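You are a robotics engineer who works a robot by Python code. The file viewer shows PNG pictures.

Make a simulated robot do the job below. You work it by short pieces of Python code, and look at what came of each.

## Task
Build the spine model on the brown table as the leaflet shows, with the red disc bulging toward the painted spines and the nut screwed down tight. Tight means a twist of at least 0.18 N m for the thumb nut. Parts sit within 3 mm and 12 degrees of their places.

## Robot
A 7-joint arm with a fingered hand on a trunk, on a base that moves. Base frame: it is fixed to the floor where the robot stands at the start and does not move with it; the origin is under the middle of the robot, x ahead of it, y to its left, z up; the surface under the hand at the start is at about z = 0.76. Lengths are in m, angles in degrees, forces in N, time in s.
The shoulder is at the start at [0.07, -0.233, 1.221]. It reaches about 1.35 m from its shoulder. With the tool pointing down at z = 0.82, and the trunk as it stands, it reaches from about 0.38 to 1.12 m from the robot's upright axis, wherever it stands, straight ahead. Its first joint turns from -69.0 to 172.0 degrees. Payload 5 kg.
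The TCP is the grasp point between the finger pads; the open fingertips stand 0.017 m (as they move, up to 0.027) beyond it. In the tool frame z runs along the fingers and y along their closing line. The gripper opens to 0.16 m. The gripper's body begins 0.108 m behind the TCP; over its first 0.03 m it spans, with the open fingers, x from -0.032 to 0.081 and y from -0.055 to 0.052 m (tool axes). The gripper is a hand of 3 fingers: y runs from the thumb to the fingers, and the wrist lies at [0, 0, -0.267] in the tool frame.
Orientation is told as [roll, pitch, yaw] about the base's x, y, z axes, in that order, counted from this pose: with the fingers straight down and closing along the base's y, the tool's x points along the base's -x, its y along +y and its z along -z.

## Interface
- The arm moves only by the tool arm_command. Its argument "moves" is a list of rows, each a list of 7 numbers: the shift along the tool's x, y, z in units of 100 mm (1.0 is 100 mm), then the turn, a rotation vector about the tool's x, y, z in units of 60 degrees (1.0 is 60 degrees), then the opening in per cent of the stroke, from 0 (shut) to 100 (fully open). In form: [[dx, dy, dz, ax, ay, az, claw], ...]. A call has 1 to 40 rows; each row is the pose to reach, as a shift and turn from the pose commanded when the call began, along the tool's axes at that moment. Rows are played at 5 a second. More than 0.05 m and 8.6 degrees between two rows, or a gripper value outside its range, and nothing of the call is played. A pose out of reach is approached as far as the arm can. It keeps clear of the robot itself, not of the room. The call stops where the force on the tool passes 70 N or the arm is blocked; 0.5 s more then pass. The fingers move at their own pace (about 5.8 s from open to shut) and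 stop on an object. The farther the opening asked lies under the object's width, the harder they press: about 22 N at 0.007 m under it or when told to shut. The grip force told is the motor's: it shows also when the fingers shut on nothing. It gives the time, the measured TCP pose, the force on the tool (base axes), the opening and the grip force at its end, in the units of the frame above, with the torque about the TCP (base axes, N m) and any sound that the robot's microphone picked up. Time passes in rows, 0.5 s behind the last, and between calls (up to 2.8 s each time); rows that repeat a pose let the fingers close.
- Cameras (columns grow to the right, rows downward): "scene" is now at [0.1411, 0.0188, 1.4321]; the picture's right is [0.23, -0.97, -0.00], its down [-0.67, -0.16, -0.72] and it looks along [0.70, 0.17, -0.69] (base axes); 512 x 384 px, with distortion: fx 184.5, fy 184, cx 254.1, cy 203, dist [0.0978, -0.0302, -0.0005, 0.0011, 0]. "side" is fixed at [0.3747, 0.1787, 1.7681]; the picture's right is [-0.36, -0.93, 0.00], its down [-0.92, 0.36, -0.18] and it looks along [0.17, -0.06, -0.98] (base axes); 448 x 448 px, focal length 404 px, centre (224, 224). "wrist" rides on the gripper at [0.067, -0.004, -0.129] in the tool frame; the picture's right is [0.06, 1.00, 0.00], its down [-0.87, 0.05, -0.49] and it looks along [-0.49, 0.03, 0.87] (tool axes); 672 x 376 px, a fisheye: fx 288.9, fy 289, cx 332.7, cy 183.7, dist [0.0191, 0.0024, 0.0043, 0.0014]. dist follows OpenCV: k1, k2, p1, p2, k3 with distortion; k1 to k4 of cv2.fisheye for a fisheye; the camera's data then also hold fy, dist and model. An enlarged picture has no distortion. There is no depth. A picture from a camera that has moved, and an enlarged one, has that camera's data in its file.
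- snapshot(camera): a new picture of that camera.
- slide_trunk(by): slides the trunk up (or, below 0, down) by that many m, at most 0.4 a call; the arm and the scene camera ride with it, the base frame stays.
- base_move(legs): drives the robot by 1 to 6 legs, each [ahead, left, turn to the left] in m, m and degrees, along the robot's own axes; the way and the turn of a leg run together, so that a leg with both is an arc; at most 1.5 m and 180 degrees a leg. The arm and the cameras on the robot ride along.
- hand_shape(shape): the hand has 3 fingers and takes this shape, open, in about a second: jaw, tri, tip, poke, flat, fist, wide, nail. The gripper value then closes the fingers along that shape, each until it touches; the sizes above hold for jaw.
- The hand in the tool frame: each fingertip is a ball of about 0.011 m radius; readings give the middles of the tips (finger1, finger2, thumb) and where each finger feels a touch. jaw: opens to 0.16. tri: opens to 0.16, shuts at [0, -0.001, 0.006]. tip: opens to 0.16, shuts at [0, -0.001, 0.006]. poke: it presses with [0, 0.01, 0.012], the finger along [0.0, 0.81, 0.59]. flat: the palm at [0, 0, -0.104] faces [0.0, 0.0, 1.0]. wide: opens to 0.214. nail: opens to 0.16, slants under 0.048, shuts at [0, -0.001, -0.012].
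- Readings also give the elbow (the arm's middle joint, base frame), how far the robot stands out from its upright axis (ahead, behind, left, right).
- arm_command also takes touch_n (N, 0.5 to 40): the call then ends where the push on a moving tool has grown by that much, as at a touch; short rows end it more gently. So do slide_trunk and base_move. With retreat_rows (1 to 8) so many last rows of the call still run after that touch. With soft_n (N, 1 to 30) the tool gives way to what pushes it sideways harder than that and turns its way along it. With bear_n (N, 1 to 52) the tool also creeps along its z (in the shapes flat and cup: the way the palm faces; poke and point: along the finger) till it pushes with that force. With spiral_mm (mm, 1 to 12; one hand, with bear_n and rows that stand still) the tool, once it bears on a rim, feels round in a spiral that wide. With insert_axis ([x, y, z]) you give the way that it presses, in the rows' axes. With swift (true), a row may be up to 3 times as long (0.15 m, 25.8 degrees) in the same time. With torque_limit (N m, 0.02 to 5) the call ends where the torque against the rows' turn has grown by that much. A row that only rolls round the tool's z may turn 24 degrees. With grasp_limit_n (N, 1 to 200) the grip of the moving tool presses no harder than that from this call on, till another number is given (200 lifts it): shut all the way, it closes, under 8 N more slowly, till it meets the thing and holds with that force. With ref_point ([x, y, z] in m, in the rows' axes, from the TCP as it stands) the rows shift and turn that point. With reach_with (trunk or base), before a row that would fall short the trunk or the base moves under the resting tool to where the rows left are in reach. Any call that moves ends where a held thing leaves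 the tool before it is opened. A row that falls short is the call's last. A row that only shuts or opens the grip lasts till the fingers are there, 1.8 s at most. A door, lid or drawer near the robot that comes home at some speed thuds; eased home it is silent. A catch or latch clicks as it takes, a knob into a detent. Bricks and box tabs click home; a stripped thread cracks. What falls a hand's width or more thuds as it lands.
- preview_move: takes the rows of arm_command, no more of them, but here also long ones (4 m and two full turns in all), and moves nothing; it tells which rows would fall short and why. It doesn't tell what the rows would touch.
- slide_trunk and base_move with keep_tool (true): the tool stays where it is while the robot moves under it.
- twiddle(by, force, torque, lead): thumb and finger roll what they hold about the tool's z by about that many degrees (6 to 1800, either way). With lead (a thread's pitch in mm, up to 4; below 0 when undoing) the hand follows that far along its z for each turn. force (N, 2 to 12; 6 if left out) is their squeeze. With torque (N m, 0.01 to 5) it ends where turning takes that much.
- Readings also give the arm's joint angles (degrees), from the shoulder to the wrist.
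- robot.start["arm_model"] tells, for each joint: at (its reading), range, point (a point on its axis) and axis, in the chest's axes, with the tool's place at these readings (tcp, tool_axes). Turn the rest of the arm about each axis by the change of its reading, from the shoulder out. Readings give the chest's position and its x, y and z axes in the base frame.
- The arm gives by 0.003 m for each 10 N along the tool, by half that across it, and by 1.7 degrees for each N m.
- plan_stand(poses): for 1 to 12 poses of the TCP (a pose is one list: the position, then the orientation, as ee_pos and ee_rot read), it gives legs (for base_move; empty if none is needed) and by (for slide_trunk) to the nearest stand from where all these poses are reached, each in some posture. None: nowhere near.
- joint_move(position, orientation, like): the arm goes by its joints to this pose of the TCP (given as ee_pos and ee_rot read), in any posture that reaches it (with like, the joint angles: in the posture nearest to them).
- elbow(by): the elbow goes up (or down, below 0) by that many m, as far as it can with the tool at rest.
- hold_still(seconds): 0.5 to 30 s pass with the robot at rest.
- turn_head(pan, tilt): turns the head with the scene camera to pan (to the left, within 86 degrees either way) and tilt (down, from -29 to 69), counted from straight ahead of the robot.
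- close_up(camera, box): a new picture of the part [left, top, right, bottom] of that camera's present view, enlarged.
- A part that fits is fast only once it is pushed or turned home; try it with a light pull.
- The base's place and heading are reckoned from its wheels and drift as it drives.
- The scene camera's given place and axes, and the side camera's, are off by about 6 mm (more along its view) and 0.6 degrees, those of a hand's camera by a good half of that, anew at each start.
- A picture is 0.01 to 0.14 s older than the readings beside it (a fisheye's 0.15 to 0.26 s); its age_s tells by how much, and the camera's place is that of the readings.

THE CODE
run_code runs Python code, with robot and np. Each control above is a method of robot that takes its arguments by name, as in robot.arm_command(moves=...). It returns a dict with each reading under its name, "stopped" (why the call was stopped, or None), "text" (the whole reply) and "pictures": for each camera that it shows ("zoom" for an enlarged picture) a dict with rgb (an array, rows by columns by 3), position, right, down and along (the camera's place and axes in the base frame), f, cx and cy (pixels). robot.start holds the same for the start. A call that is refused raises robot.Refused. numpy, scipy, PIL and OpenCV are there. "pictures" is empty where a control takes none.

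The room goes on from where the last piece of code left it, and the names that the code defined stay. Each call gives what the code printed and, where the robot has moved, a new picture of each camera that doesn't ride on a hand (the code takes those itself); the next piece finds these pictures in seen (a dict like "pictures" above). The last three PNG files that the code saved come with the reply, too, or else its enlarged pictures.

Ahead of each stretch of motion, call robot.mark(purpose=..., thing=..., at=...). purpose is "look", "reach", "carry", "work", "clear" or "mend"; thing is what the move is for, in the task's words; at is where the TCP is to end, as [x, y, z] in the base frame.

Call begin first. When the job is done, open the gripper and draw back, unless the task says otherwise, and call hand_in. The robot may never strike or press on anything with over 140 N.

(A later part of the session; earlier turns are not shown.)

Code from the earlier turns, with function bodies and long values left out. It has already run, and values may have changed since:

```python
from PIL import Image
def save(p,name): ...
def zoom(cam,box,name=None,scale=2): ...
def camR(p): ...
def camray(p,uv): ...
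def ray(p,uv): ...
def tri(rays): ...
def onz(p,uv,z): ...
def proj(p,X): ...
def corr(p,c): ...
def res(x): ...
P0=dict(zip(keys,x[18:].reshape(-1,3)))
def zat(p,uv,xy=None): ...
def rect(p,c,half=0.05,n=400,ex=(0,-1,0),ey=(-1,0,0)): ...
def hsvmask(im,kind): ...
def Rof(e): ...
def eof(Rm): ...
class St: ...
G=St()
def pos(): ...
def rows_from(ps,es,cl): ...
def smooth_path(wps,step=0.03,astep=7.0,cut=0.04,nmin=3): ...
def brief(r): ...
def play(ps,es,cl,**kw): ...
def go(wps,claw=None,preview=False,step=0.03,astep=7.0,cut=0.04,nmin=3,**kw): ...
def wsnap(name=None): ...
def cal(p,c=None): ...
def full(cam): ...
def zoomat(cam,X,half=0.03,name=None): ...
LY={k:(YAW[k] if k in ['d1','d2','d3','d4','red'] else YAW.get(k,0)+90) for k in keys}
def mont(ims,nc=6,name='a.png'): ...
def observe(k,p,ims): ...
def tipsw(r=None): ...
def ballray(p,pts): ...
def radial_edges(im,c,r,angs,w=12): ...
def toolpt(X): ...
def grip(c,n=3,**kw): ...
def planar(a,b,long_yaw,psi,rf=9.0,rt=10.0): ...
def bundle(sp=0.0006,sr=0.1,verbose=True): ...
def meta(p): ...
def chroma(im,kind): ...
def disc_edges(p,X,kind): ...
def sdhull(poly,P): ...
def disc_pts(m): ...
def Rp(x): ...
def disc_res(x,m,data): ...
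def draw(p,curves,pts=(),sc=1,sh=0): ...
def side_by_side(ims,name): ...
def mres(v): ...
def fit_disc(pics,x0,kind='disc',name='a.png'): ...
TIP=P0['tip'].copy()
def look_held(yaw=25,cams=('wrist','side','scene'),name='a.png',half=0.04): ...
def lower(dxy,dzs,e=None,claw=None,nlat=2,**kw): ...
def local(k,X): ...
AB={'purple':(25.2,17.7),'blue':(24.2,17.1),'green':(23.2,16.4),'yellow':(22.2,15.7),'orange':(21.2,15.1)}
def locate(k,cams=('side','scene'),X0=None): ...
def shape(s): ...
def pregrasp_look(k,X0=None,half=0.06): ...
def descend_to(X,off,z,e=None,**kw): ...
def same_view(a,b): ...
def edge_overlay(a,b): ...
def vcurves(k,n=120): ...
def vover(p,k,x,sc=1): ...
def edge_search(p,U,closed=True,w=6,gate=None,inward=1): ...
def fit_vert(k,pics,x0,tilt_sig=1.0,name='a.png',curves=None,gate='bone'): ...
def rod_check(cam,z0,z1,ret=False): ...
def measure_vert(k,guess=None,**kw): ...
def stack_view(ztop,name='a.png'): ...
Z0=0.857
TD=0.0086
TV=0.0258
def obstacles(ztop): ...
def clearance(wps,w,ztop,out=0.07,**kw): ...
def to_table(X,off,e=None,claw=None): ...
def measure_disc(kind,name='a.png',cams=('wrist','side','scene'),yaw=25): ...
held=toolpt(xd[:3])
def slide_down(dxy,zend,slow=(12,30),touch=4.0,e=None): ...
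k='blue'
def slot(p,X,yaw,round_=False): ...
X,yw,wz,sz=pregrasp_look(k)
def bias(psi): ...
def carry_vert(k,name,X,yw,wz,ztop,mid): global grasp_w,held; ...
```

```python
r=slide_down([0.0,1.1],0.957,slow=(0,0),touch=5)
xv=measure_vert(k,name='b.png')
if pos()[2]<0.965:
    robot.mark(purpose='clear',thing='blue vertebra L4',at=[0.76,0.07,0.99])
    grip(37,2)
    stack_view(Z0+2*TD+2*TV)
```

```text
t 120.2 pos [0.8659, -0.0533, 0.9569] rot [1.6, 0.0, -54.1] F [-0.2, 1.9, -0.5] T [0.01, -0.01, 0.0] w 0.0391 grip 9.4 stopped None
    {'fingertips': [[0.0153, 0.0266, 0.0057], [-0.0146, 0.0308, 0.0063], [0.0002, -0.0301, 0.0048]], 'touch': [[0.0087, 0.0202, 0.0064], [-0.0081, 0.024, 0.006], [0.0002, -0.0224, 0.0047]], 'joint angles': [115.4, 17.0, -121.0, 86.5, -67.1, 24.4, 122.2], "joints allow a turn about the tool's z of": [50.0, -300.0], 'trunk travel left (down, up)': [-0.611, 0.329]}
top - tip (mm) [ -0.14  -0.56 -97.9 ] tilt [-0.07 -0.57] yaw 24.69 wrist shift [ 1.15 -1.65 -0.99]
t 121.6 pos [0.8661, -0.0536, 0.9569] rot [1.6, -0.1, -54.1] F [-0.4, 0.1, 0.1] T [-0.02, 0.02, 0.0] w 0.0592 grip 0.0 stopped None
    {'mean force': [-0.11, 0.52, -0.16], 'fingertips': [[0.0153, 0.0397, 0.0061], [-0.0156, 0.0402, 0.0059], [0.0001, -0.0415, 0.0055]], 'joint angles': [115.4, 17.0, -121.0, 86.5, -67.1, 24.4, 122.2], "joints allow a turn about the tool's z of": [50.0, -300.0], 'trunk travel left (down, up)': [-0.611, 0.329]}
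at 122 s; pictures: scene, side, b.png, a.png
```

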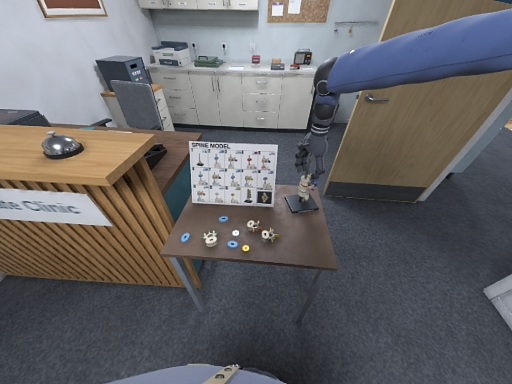

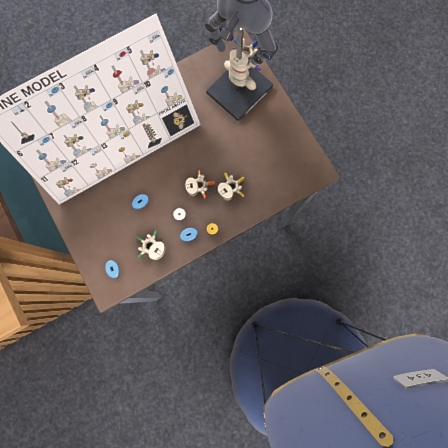

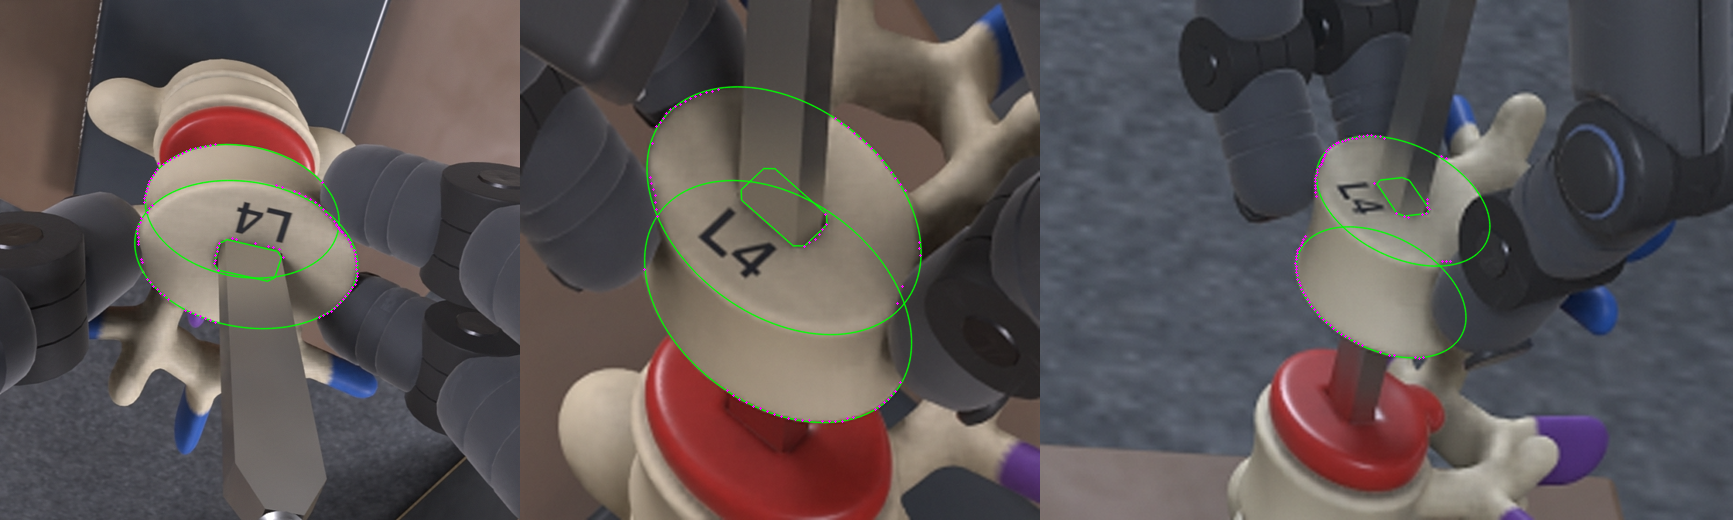

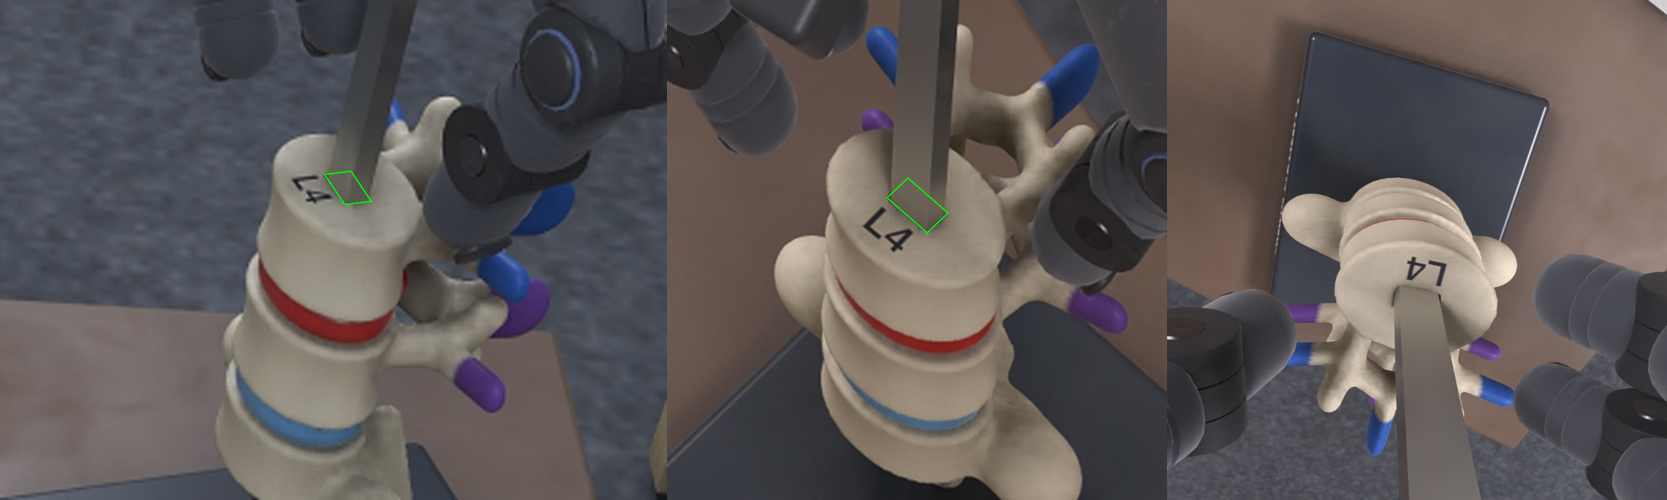

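```python
k='d2'; psi=-64.0; e=[1.0,0,psi]
off,wd=planar(23,16.2,LY[k],psi,9.5,10.5); gp=P0[k]-Rof(e)@np.r_[off,0.0]; gp[2]=0.7597; print(off,wd,gp)
p0=pos(); xt=G.Rc[:,0]
wps=[(p0+xt*0.06+[0,0,0.025],G.e),([0.76,0.07,0.975],[1,0,-57])]
w2=[(gp+[-0.005,0,0.10],e),(gp+[0,0,0.030],e)]
clearance(wps,0.059,Z0+2*TD+2*TV,out=0.055)
r=go(wps+w2+[(gp,e)],preview=True)
assert 'every row' in r['text']
go(wps,38)
robot.mark(purpose='reach',thing='blue disc',at=[float(v) for v in gp])
shape('nail')
go(w2,24.5,nmin=22,cut=0.06)
X,yw,wz,sz=pregrasp_look(k,half=0.05); wsnap('b.png');
```

```text
[-0.0017  0.0011] 0.027088430914360317 [0.6721 0.2938 0.7597]
rod [ 10  18  27  46  69  94 111 120]
stack [ 16  22  39  49  67  90 106 114]
leaf [66 54 45 47 50 53 60 64]
20 every row is in reach
fingertips at the last pose, as now bent (base frame): [[0.703, 0.325, 0.753], [0.716, 0.298, 0.753], [0.637, 0.276, 0.753]]
t 123.7 pos [0.7605, 0.0685, 0.975] rot [0.7, -0.2, -57.1] F [-0.6, -0.4, 0.2] T [-0.05, -0.03, 0.0] w 0.0607 grip 0.0 stopped None
    {'fingertips': [[0.0145, 0.041, 0.0061], [-0.0145, 0.0412, 0.0068], [0.0001, -0.0417, 0.0059]], 'joint angles': [116.1, 11.5, -113.4, 96.2, -69.2, 22.6, 141.0], "joints allow a turn about the tool's z of": [30.0, -330.0], 'trunk travel left (down, up)': [-0.611, 0.329]}
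t 124.6 pos [0.7606, 0.0684, 0.9751] rot [0.7, -0.1, -57.1] F [0.1, -0.1, -1.4] T [-0.03, 0.0, 0.01] w 0.16 grip 0.0 stopped None
    {'fingertips': [[0.0149, 0.0887, 0.0076], [-0.0147, 0.0901, 0.0068], [0.0002, -0.0898, 0.0064]], 'joint angles': [116.1, 11.5, -113.4, 96.2, -69.2, 22.6, 140.9], 'trunk travel left (down, up)': [-0.611, 0.329]}
t 130.1 pos [0.6732, 0.2955, 0.7886] rot [0.8, -0.2, -64.0] F [0.2, -0.3, 0.7] T [-0.01, 0.03, 0.04] w 0.0394 grip 0.0 stopped None
    {'fingertips': [[0.0145, 0.0304, -0.0116], [-0.0149, 0.0292, -0.0123], [0.0003, -0.0326, -0.0127]], 'joint angles': [101.9, -10.4, -114.0, 85.6, -64.7, 12.5, 160.5], "joints allow a turn about the tool's z of": [20.0, -140.0], 'trunk travel left (down, up)': [-0.611, 0.329]}
wrist sees [0.6758 0.2909 0.7692] [ 2.  -1.9  0. ] -69.6 [13.5  6.9] tool [-0.0052  0.0001  0.0195]
at 130 s; pictures: scene, side, a.png, b.png
```

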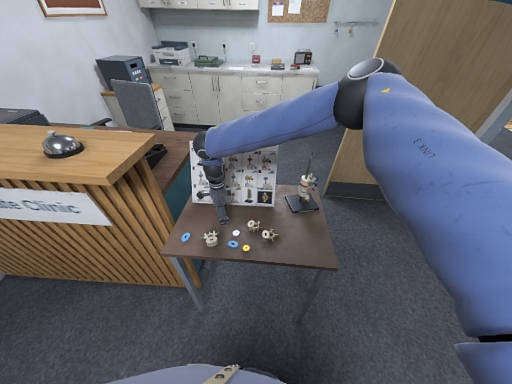

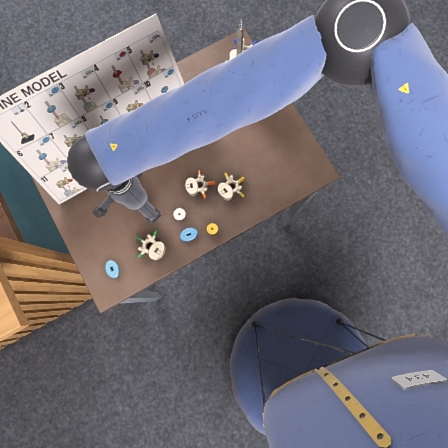

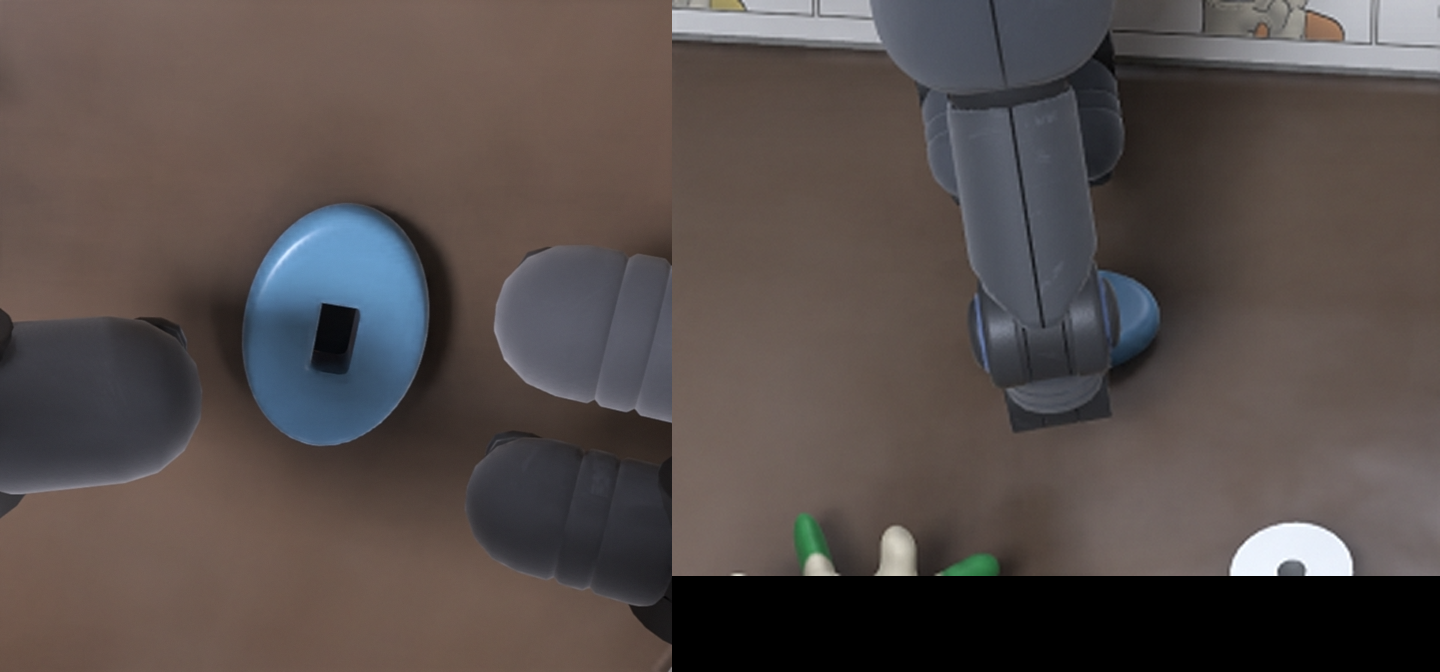

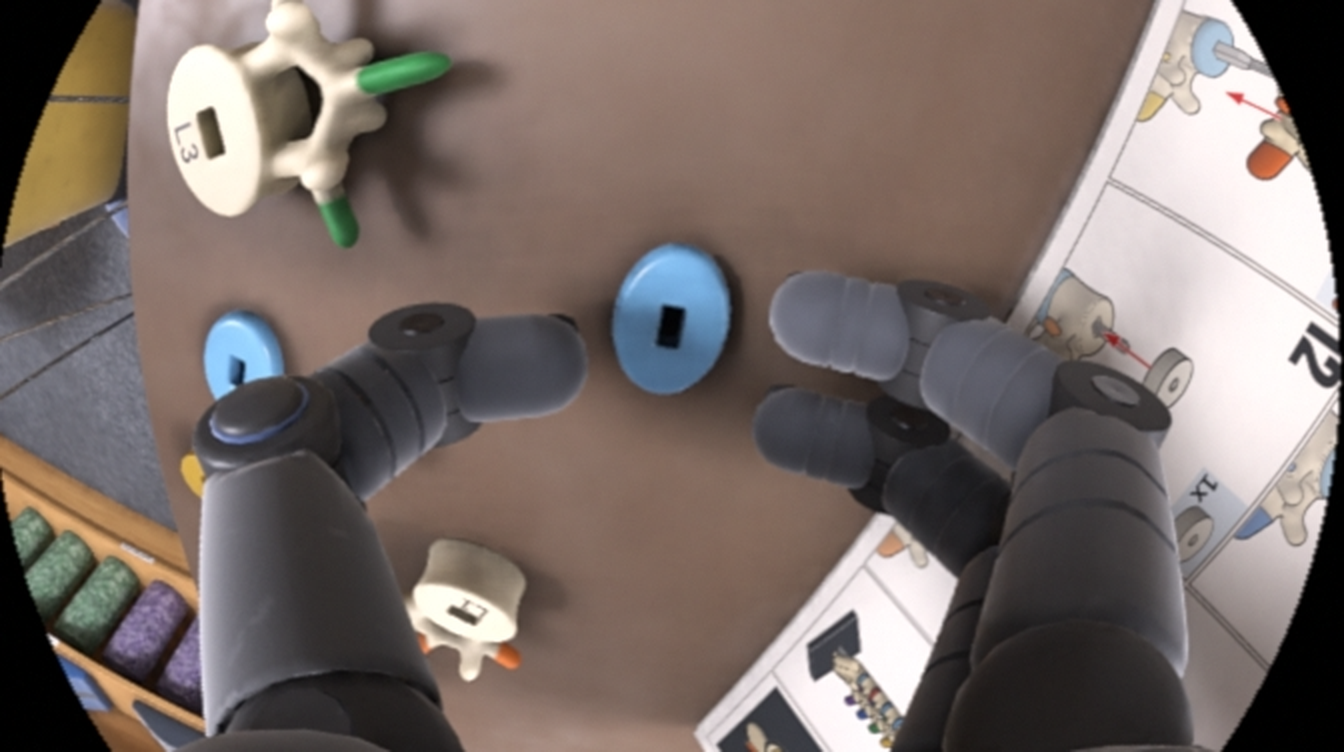

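```python
def pick_disc(k,X,off,zplace):
    global held
    r=to_table(X,off)
    assert pos()[2]<0.7635
    grip(0,3,grasp_limit_n=5,bear_n=3)
    robot.mark(purpose='carry',thing='blue disc',at=[0.867,-0.05,zplace])
    p0=pos(); play([p0+[0,0,d] for d in (0.004,0.012,0.020,0.028)],[G.e]*4,0)
    wz=zoomat('wrist',pos()+[0,0,0.005],0.04)
    xd=fit_disc([wz],np.r_[pos()+G.Rc@np.r_[off,-0.0105],0,0,LY[k]],'disc')
    X2=onz(cal(wz),proj(cal(wz),xd[:3])[0],pos()[2]+0.0103); held=toolpt(X2); print(toolpt(xd[:3]),held); return xd
xd=pick_disc(k,X,off,0.957)
```

```text
t 132.7 pos [0.6744, 0.2922, 0.7601] rot [0.7, -0.2, -64.1] F [-0.4, 0.0, 1.1] T [-0.03, 0.05, -0.03] w 0.0395 grip 0.0 stopped stopped in row 11: the force on the tool changed by as much as was asked; the commanded pose now lies on the row's line, as far along as the tool got
    {'fingertips': [[0.0145, 0.0304, -0.0116], [-0.0149, 0.0292, -0.0123], [0.0, -0.0314, -0.0133]], 'touch': [None, None, [-0.0002, -0.0326, -0.0019]], 'joint angles': [99.6, -10.4, -115.0, 84.8, -64.0, 10.8, 159.8], "joints allow a turn about the tool's z of": [20.0, -140.0], 'trunk travel left (down, up)': [-0.61, 0.33], 'stopped in row 11': "the force on the tool changed by as much as was asked; the commanded pose now lies on the row's line, as far along as the tool got"}
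t 134.9 pos [0.6746, 0.2925, 0.7596] rot [0.7, -0.1, -64.1] F [-0.2, 0.6, 3.1] T [-0.04, 0.02, 0.0] w 0.0249 grip 5.0 stopped None
    {'mean force': [-0.01, -0.26, 3.15], 'fingertips': [[0.0154, 0.0222, -0.0115], [-0.0157, 0.0216, -0.0113], [0.0003, -0.0253, -0.0135]], 'touch': [[0.0124, 0.0152, -0.0086], [-0.0112, 0.014, -0.0101], [-0.0001, -0.0183, -0.0088]], 'joint angles': [99.5, -10.4, -115.0, 84.7, -64.0, 10.7, 159.7], "joints allow a turn about the tool's z of": [20.0, -130.0], 'trunk travel left (down, up)': [-0.61, 0.33]}
t 136.1 pos [0.6743, 0.2921, 0.785] rot [0.9, -0.1, -64.0] F [-1.1, 0.1, -0.5] T [0.01, 0.02, 0.01] w 0.0245 grip 4.6 stopped None
    {'fingertips': [[0.0154, 0.0222, -0.0115], [-0.0157, 0.0216, -0.0113], [0.0003, -0.0253, -0.0135]], 'touch': [[0.0106, 0.0135, -0.0102], [-0.0111, 0.0139, -0.0102], [0.0005, -0.0159, -0.0097]], 'joint angles': [101.1, -9.8, -113.4, 85.7, -65.4, 11.6, 160.0], "joints allow a turn about the tool's z of": [20.0, -140.0], 'trunk travel left (down, up)': [-0.61, 0.33]}
part [  0.6755   0.2919   0.7957  -0.1726  -1.6274 -70.0384   0.       0.    ] med res 0.55
[-0.0007  0.0012 -0.0107] [-0.001   0.0012 -0.0103]
at 136 s; pictures: scene, side, a.png
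```

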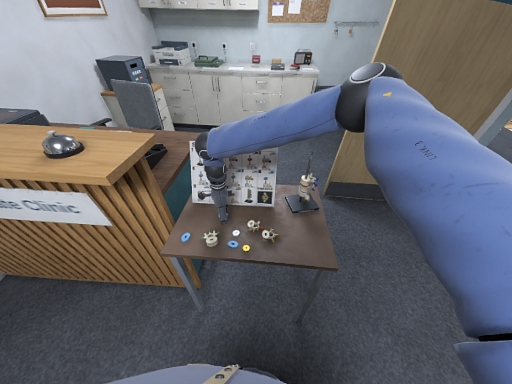

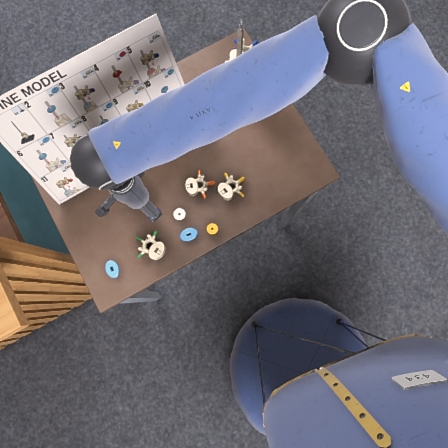

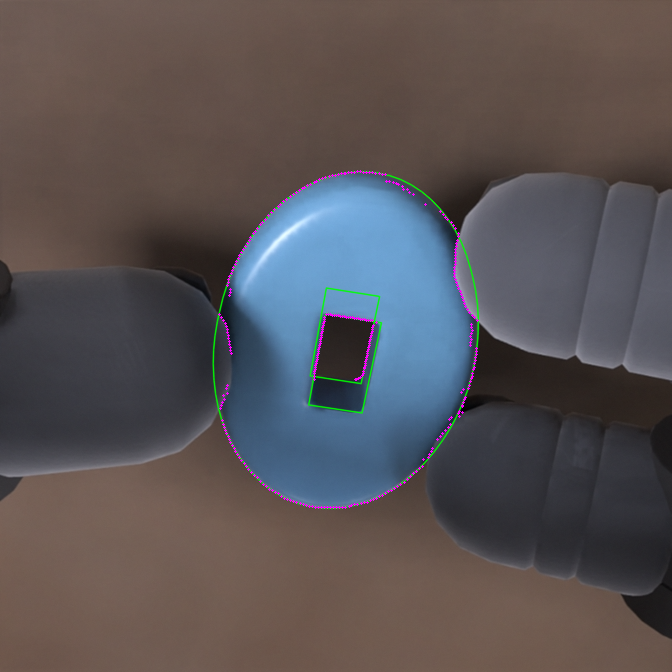

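```python
def carry_disc(xd,psi2,ztop,mid):
    e2=[G.e[0],G.e[1],psi2]; hover=TIP+[0,0,TD+0.012]-Rof(e2)@held+bias(psi2); p0=pos()
    wps=[(p0+[0,0,0.06],G.e),([mid[0],mid[1],hover[2]+0.025],G.e+(np.array(e2)-G.e)*0.8),(hover+[0,0,0.025],e2),(hover,e2)]
    go(wps,0)
    x=measure_disc('disc'); rod_check('side',max(0.96,ztop+0.004),1.013); rod_check('scene',max(0.96,ztop+0.004),1.013); return x
xd=carry_disc(xd,G.e[2]+25-xd[5],Z0+2*TD+2*TV,(0.79,0.05))
```

```text
t 141.4 pos [0.867, -0.0508, 1.0633] rot [0.8, 0.4, 30.9] F [-0.1, 0.3, 0.4] T [-0.02, 0.02, 0.0] w 0.0243 grip 5.0 stopped None
    {'fingertips': [[0.0154, 0.0222, -0.0115], [-0.0157, 0.0216, -0.0113], [0.0008, -0.0249, -0.0132]], 'touch': [[0.0113, 0.0144, -0.0096], [-0.0105, 0.0144, -0.0082], [-0.0001, -0.0164, -0.0089]], 'joint angles': [125.9, 13.0, -127.8, 83.6, -65.3, 38.2, 36.4], "joints allow a turn about the tool's z of": [140.0, -220.0], 'trunk travel left (down, up)': [-0.61, 0.33]}
top - tip (mm) [-0.01 -0.27 19.89] tilt [2.23 1.34] yaw 24.34 wrist shift [0.37 0.06 0.35]
rod side [0. 0.] mean 0.0 along [0.42 0.91]
rod scene [ 0.   -0.07] mean -0.03 along [0.09 1.  ]
at 141 s; pictures: scene, side, a.png
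```

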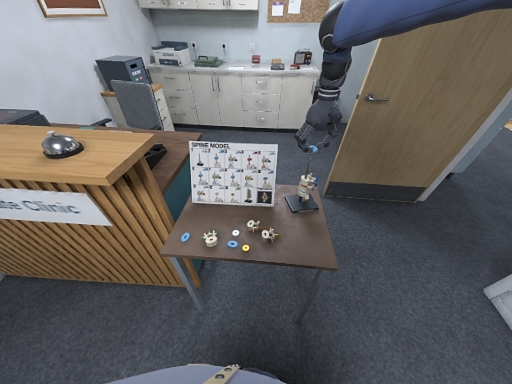

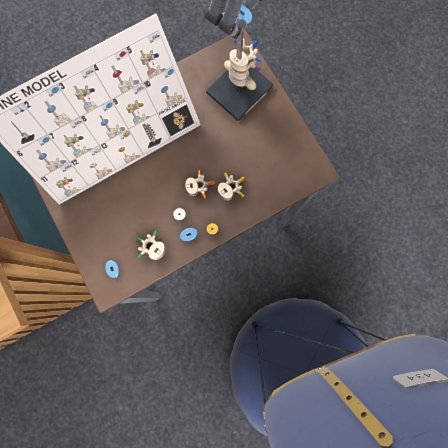

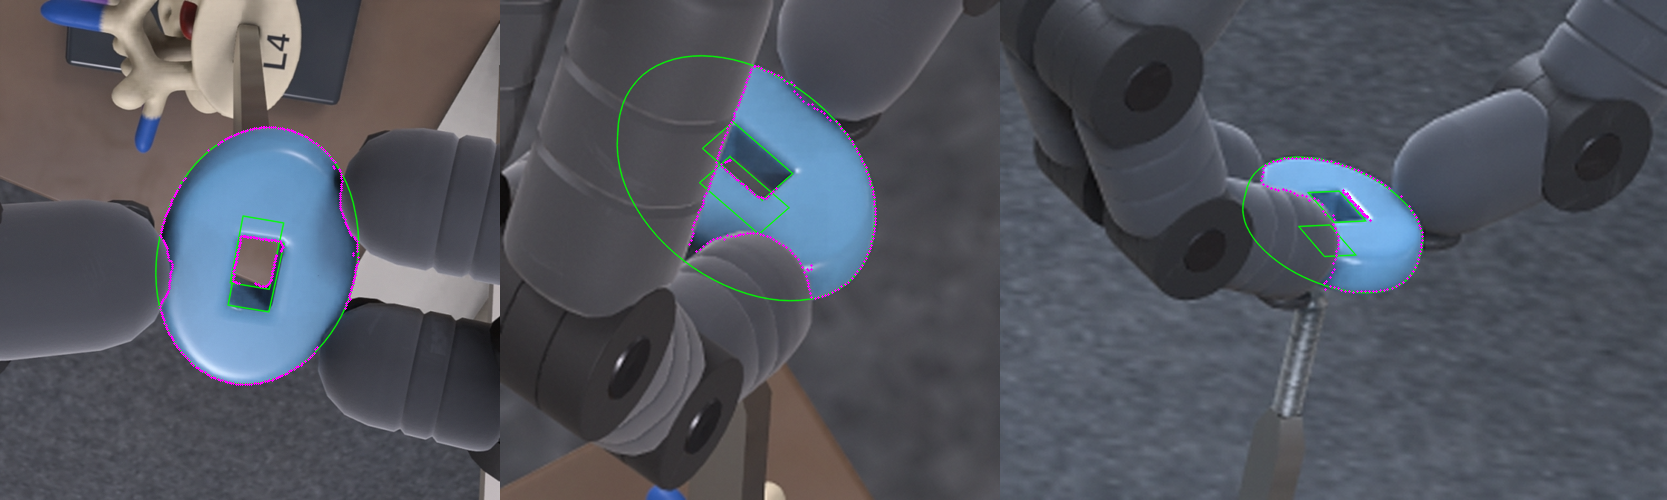

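```python
r=lower([0.1,0.3],[3,6,9,11,13,15,18,21,24],G.e+[0,0,0.4],touch_n=2.5)
xd=measure_disc('disc'); zoomat('wrist',xd[:3],0.02,'b.png');
```

```text
t 143.7 pos [0.8652, -0.0503, 1.0412] rot [0.9, 0.3, 31.3] F [-0.3, -0.7, 0.2] T [-0.03, 0.01, -0.02] w 0.0237 grip 4.7 stopped None
    {'fingertips': [[0.0154, 0.0222, -0.0115], [-0.0153, 0.0208, -0.0111], [-0.0008, -0.0266, -0.0119]], 'touch': [[0.0107, 0.0141, -0.0097], [-0.0095, 0.0139, -0.0072], [0.0, -0.016, -0.0087]], 'joint angles': [124.4, 13.4, -127.6, 84.4, -64.5, 36.4, 36.8], "joints allow a turn about the tool's z of": [140.0, -220.0], 'trunk travel left (down, up)': [-0.61, 0.33]}
top - tip (mm) [-1.21 -0.06 -3.65] tilt [2.41 2.08] yaw 25.33 wrist shift [ 0.82 -1.07 -0.25]
at 144 s; pictures: scene, side, a.png, b.png
```

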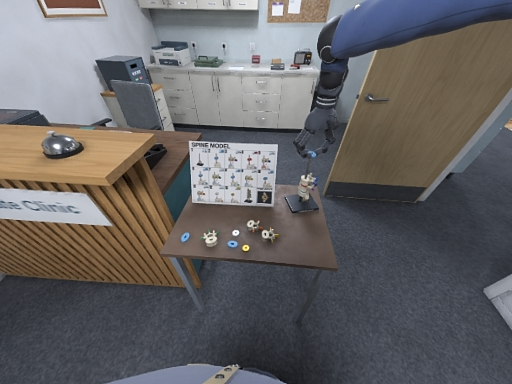

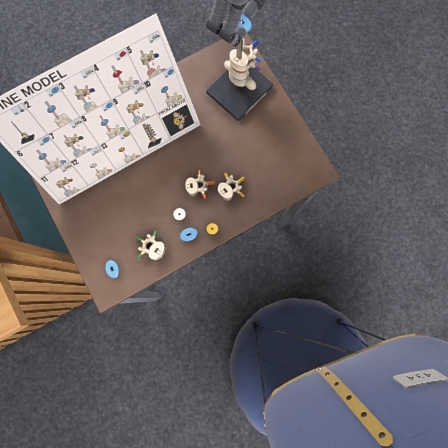

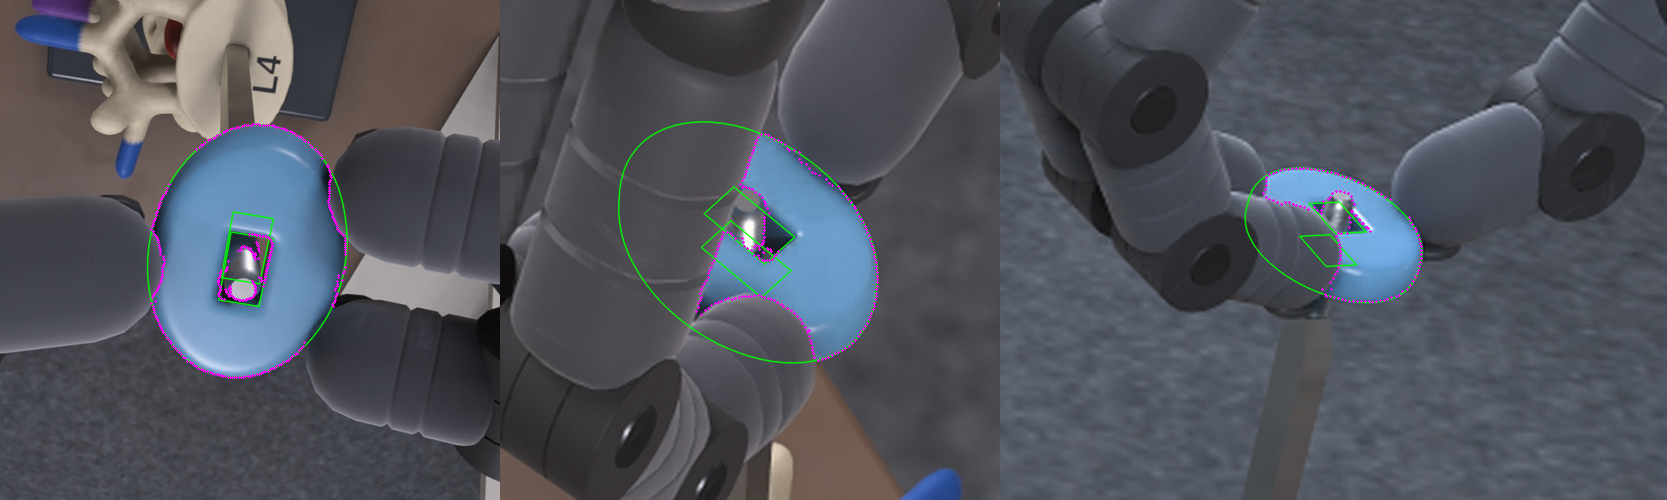

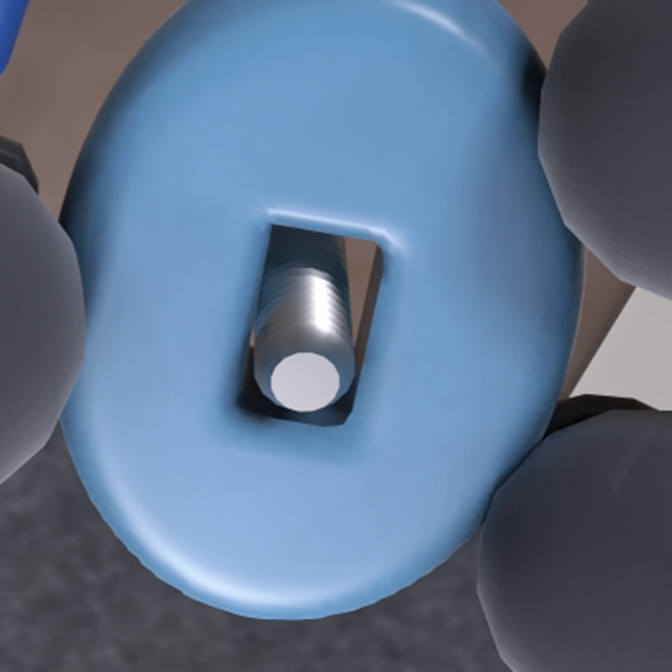

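```python
r=slide_down([1.2,0.1],0.957,touch=5)
xd=measure_disc('disc','b.png')
if pos()[2]<0.965:
    robot.mark(purpose='clear',thing='blue disc',at=[0.75,-0.07,0.975])
    grip(27,2)
    stack_view(Z0+3*TD+2*TV)
o,ims=locate('green')
```

```text
t 148.1 pos [0.8646, -0.052, 0.9568] rot [0.9, 0.3, 31.3] F [1.1, 0.1, -1.0] T [0.0, -0.01, 0.01] w 0.0232 grip 5.3 stopped None
    {'fingertips': [[0.0151, 0.0223, -0.0108], [-0.0146, 0.0221, -0.0124], [0.0001, -0.0248, -0.0132]], 'touch': [[0.0109, 0.0135, -0.01], [-0.0106, 0.0137, -0.0084], [-0.0003, -0.0157, -0.0089]], 'joint angles': [118.5, 14.2, -127.4, 85.7, -62.0, 30.2, 38.5], "joints allow a turn about the tool's z of": [140.0, -220.0], 'trunk travel left (down, up)': [-0.61, 0.33]}
top - tip (mm) [  0.99  -3.64 -86.85] tilt [27.26 15.44] yaw 17.37 wrist shift [-0.14 -0.19 -0.33]
t 149.5 pos [0.8646, -0.0521, 0.9566] rot [0.9, 0.3, 31.3] F [0.2, -0.6, 0.0] T [0.0, 0.03, 0.01] w 0.0416 grip 0.0 stopped None
    {'mean force': [0.28, 0.29, -0.25], 'fingertips': [[0.0152, 0.0324, -0.0112], [-0.0147, 0.0321, -0.0123], [-0.0004, -0.0342, -0.0131]], 'joint angles': [118.5, 14.2, -127.4, 85.7, -62.0, 30.2, 38.5], "joints allow a turn about the tool's z of": [140.0, -220.0], 'trunk travel left (down, up)': [-0.61, 0.33]}
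green side (array([0.5381, 0.2931, 0.7864]), array([ 0., -0.]), np.float64(125.4), array([14.1,  7.6]))
green scene (array([0.5382, 0.2931, 0.7864]), array([0.1, 0.1]), np.float64(125.6), array([14.,  8.]))
at 150 s; pictures: scene, side, b.png, a.png
```

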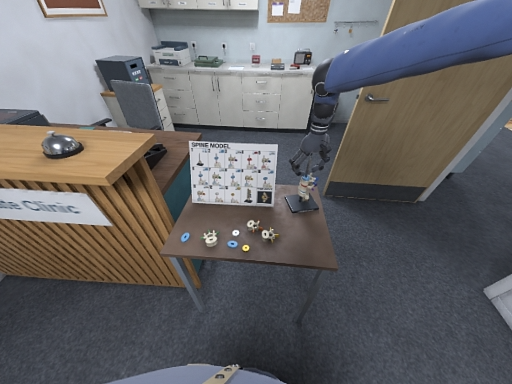

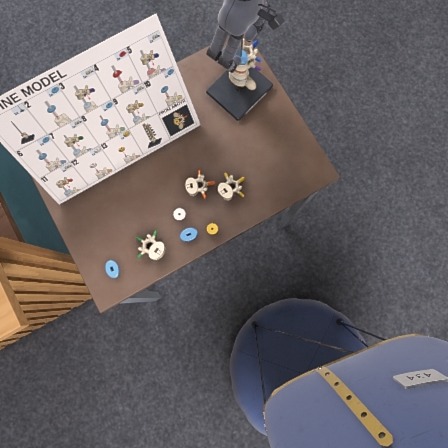

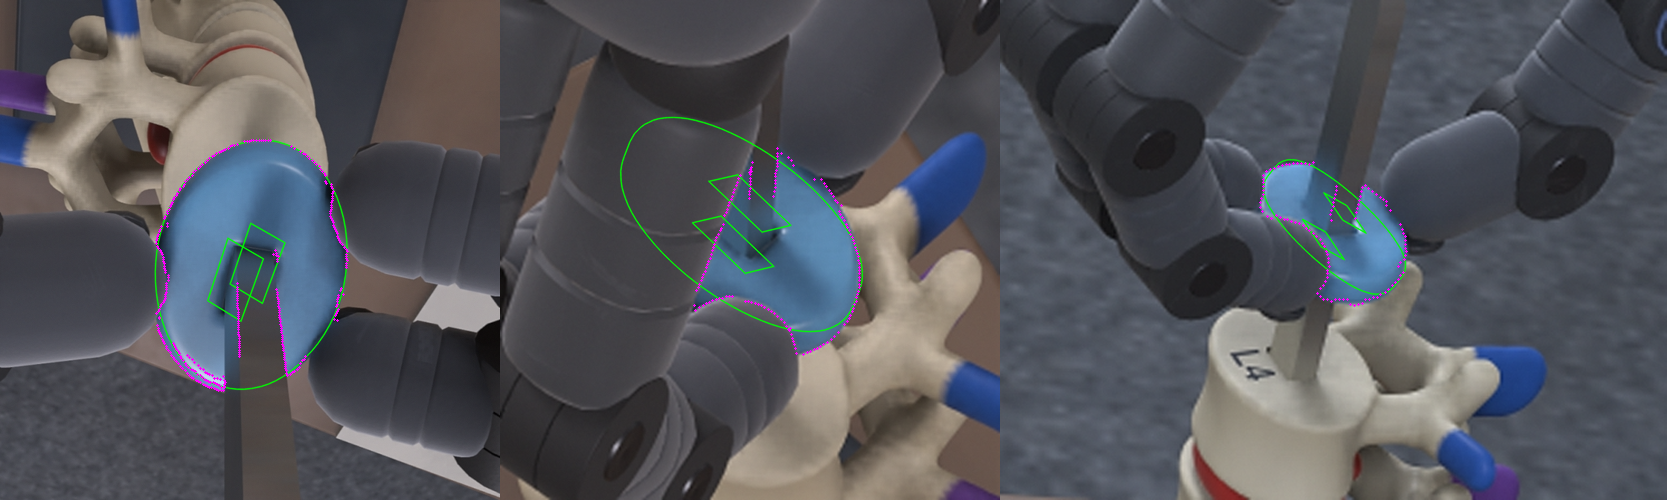

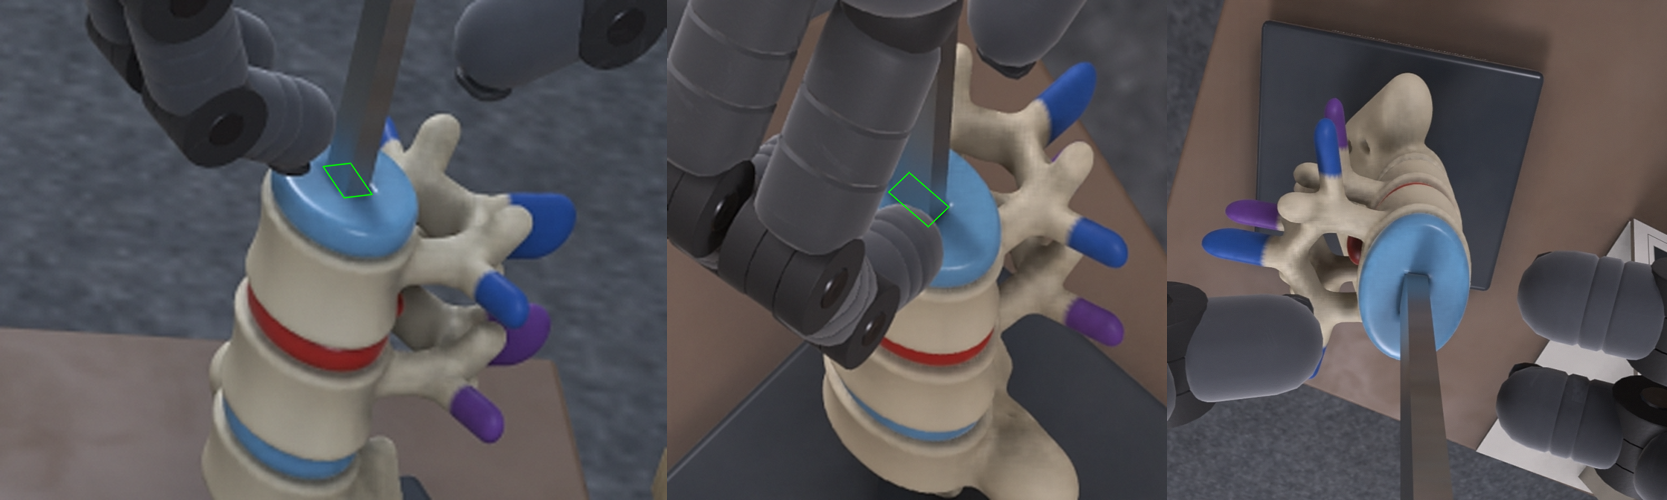

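```python
k='green'; psi=46.5; e=[1.5,0,psi]
off,wd=planar(AB[k][0]-2,AB[k][1]-1.5,LY[k],psi,10.5,11.8); off=off+[-0.0005,0.0005]; gp=P0[k]-Rof(e)@np.r_[off,0.0]; print(off,wd,gp)
p0=pos(); xt=G.Rc[:,0]
wps=[(p0+xt*0.06+[0,0,0.02],G.e),([0.74,-0.05,0.975],[1,0,34])]
w2=[(gp+[0,0,0.12],e),(gp+[0,0,0.035],e)]
clearance(wps,0.05,Z0+2*TD+2*TV)
r=go(wps+w2+[(gp,e)],preview=True)
assert 'every row' in r['text']
go(wps,38)
robot.mark(purpose='reach',thing='green vertebra L3',at=[float(v) for v in gp])
shape('jaw')
go(w2,33.5,nmin=18,cut=0.06)
X,yw,wz,sz=pregrasp_look(k); wsnap('b.png');
```

```text
[0.0012 0.0031] 0.03562520497997002 [0.5412 0.2918 0.7863]
rod [ 9 15 27 45 57 66 70]
stack [ 2  8 22 36 43 49 52]
leaf [ 84 103 128 149 164 172 177]
24 every row is in reach
fingertips at the last pose, as now bent (base frame): [[0.511, 0.304, 0.798], [0.531, 0.326, 0.798], [0.569, 0.27, 0.798]]
t 151.4 pos [0.7421, -0.0497, 0.9753] rot [0.8, -0.1, 33.8] F [-0.2, 0.4, -0.7] T [-0.01, 0.01, -0.02] w 0.061 grip 0.2 stopped None
    {'fingertips': [[0.0147, 0.0413, -0.0019], [-0.015, 0.0405, -0.0022], [-0.0001, -0.0437, -0.0034]], 'joint angles': [122.9, 20.5, -122.9, 105.5, -62.0, 24.3, 48.4], "joints allow a turn about the tool's z of": [130.0, -230.0], 'trunk travel left (down, up)': [-0.61, 0.33]}
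t 152.3 pos [0.7424, -0.0497, 0.9752] rot [0.8, 0.0, 33.8] F [-0.3, 0.3, -0.2] T [0.02, -0.01, 0.02] w 0.1589 grip 0.1 stopped None
    {'fingertips': [[0.0146, 0.0888, 0.0076], [-0.0154, 0.0891, 0.0068], [-0.0003, -0.0923, 0.0053]], 'joint angles': [122.8, 20.5, -122.9, 105.5, -62.0, 24.4, 48.3], 'trunk travel left (down, up)': [-0.61, 0.33]}
t 156.9 pos [0.5412, 0.2925, 0.8221] rot [1.4, 0.2, 46.0] F [-0.8, 0.1, 0.5] T [-0.01, 0.01, -0.04] w 0.0541 grip 0.1 stopped None
    {'fingertips': [[0.0147, 0.0373, 0.0067], [-0.0151, 0.0372, 0.0063], [0.0004, -0.0385, 0.005]], 'joint angles': [110.1, -11.6, -114.6, 102.5, -56.8, 13.9, 67.8], "joints allow a turn about the tool's z of": [110.0, -120.0], 'trunk travel left (down, up)': [-0.61, 0.33]}
wrist sees [0.5371 0.2922 0.7864] [-1.  -0.9  0. ] 125.6 [13.8  7.6] tool [0.0029 0.0018 0.0357]
at 157 s; pictures: scene, side, a.png, b.png
```

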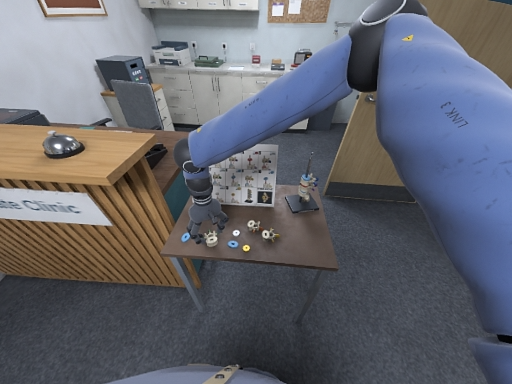

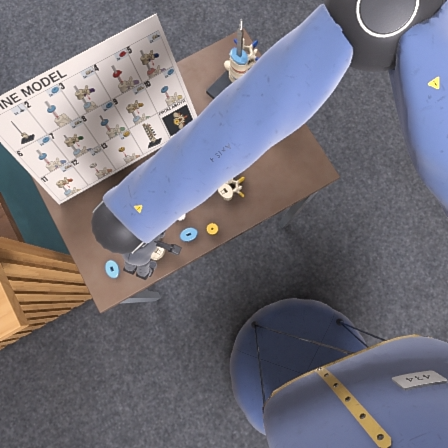

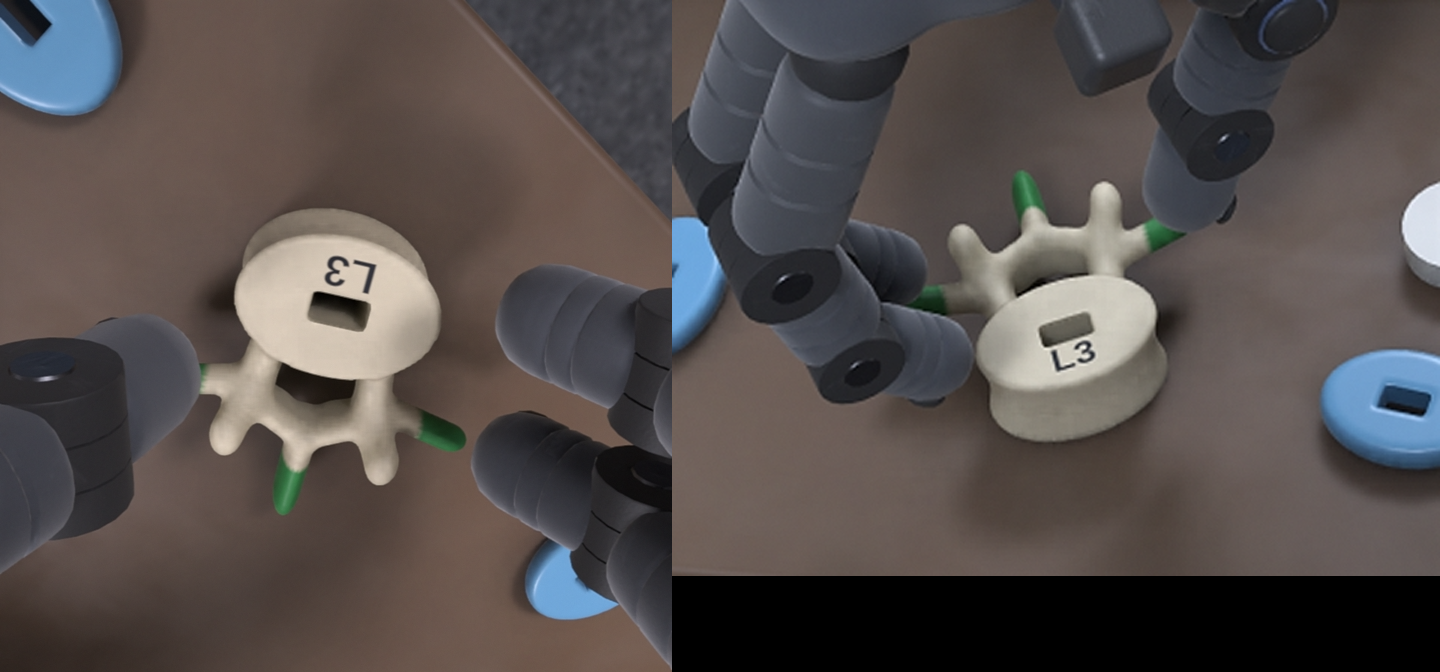

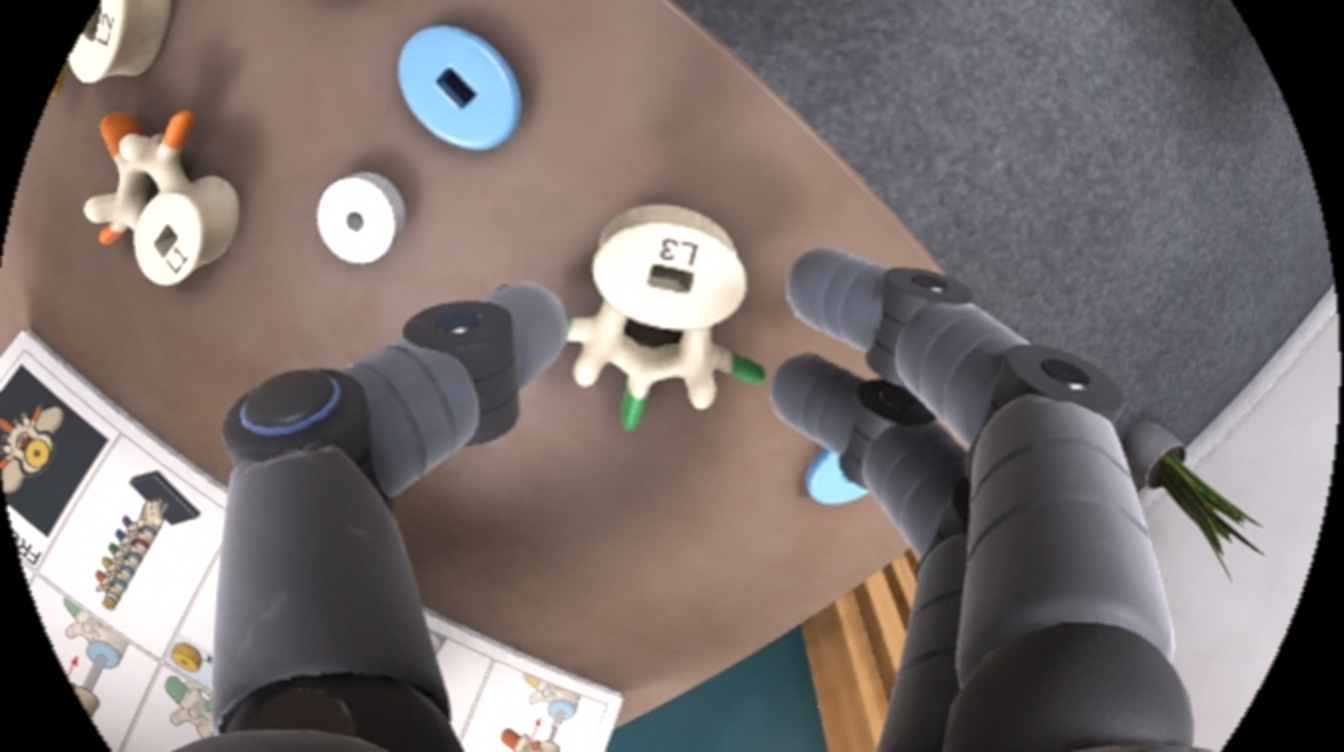

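```python
r=descend_to(X,off,0.7868,touch_n=3)
if not r['stopped']: grip(0,2,grasp_limit_n=10)
X,yw,wz,sz=pregrasp_look(k)
```

```text
t 158.9 pos [0.5413, 0.2906, 0.7857] rot [1.4, 0.3, 46.0] F [-1.2, 0.3, 0.0] T [-0.02, -0.01, 0.0] w 0.0541 grip 0.1 stopped None
    {'fingertips': [[0.0147, 0.0373, 0.0067], [-0.0151, 0.0372, 0.0063], [0.0004, -0.0385, 0.005]], 'joint angles': [107.3, -12.3, -116.5, 101.6, -56.1, 11.4, 67.2], "joints allow a turn about the tool's z of": [110.0, -100.0], 'trunk travel left (down, up)': [-0.61, 0.33]}
t 160.8 pos [0.5413, 0.2908, 0.7861] rot [1.4, 0.2, 46.2] F [-0.2, -0.1, 0.3] T [0.03, -0.01, 0.02] w 0.0362 grip 7.1 stopped None
    {'mean force': [-0.32, -0.12, 0.17], 'fingertips': [[0.0152, 0.0292, 0.0058], [-0.0153, 0.0288, 0.006], [-0.0009, -0.0293, 0.0045]], 'touch': [[0.0091, 0.0231, 0.0063], [-0.009, 0.0234, 0.0061], [-0.0001, -0.0189, 0.0046]], 'joint angles': [107.3, -12.3, -116.5, 101.6, -56.1, 11.4, 67.2], "joints allow a turn about the tool's z of": [110.0, -100.0], 'trunk travel left (down, up)': [-0.61, 0.33]}
wrist sees [0.5356 0.295  0.7864] [-2.5  1.9  0. ] 125.6 [13.9  7.6] tool [ 0.0009  0.007  -0.0002]
at 161 s; pictures: scene, side, a.png
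```

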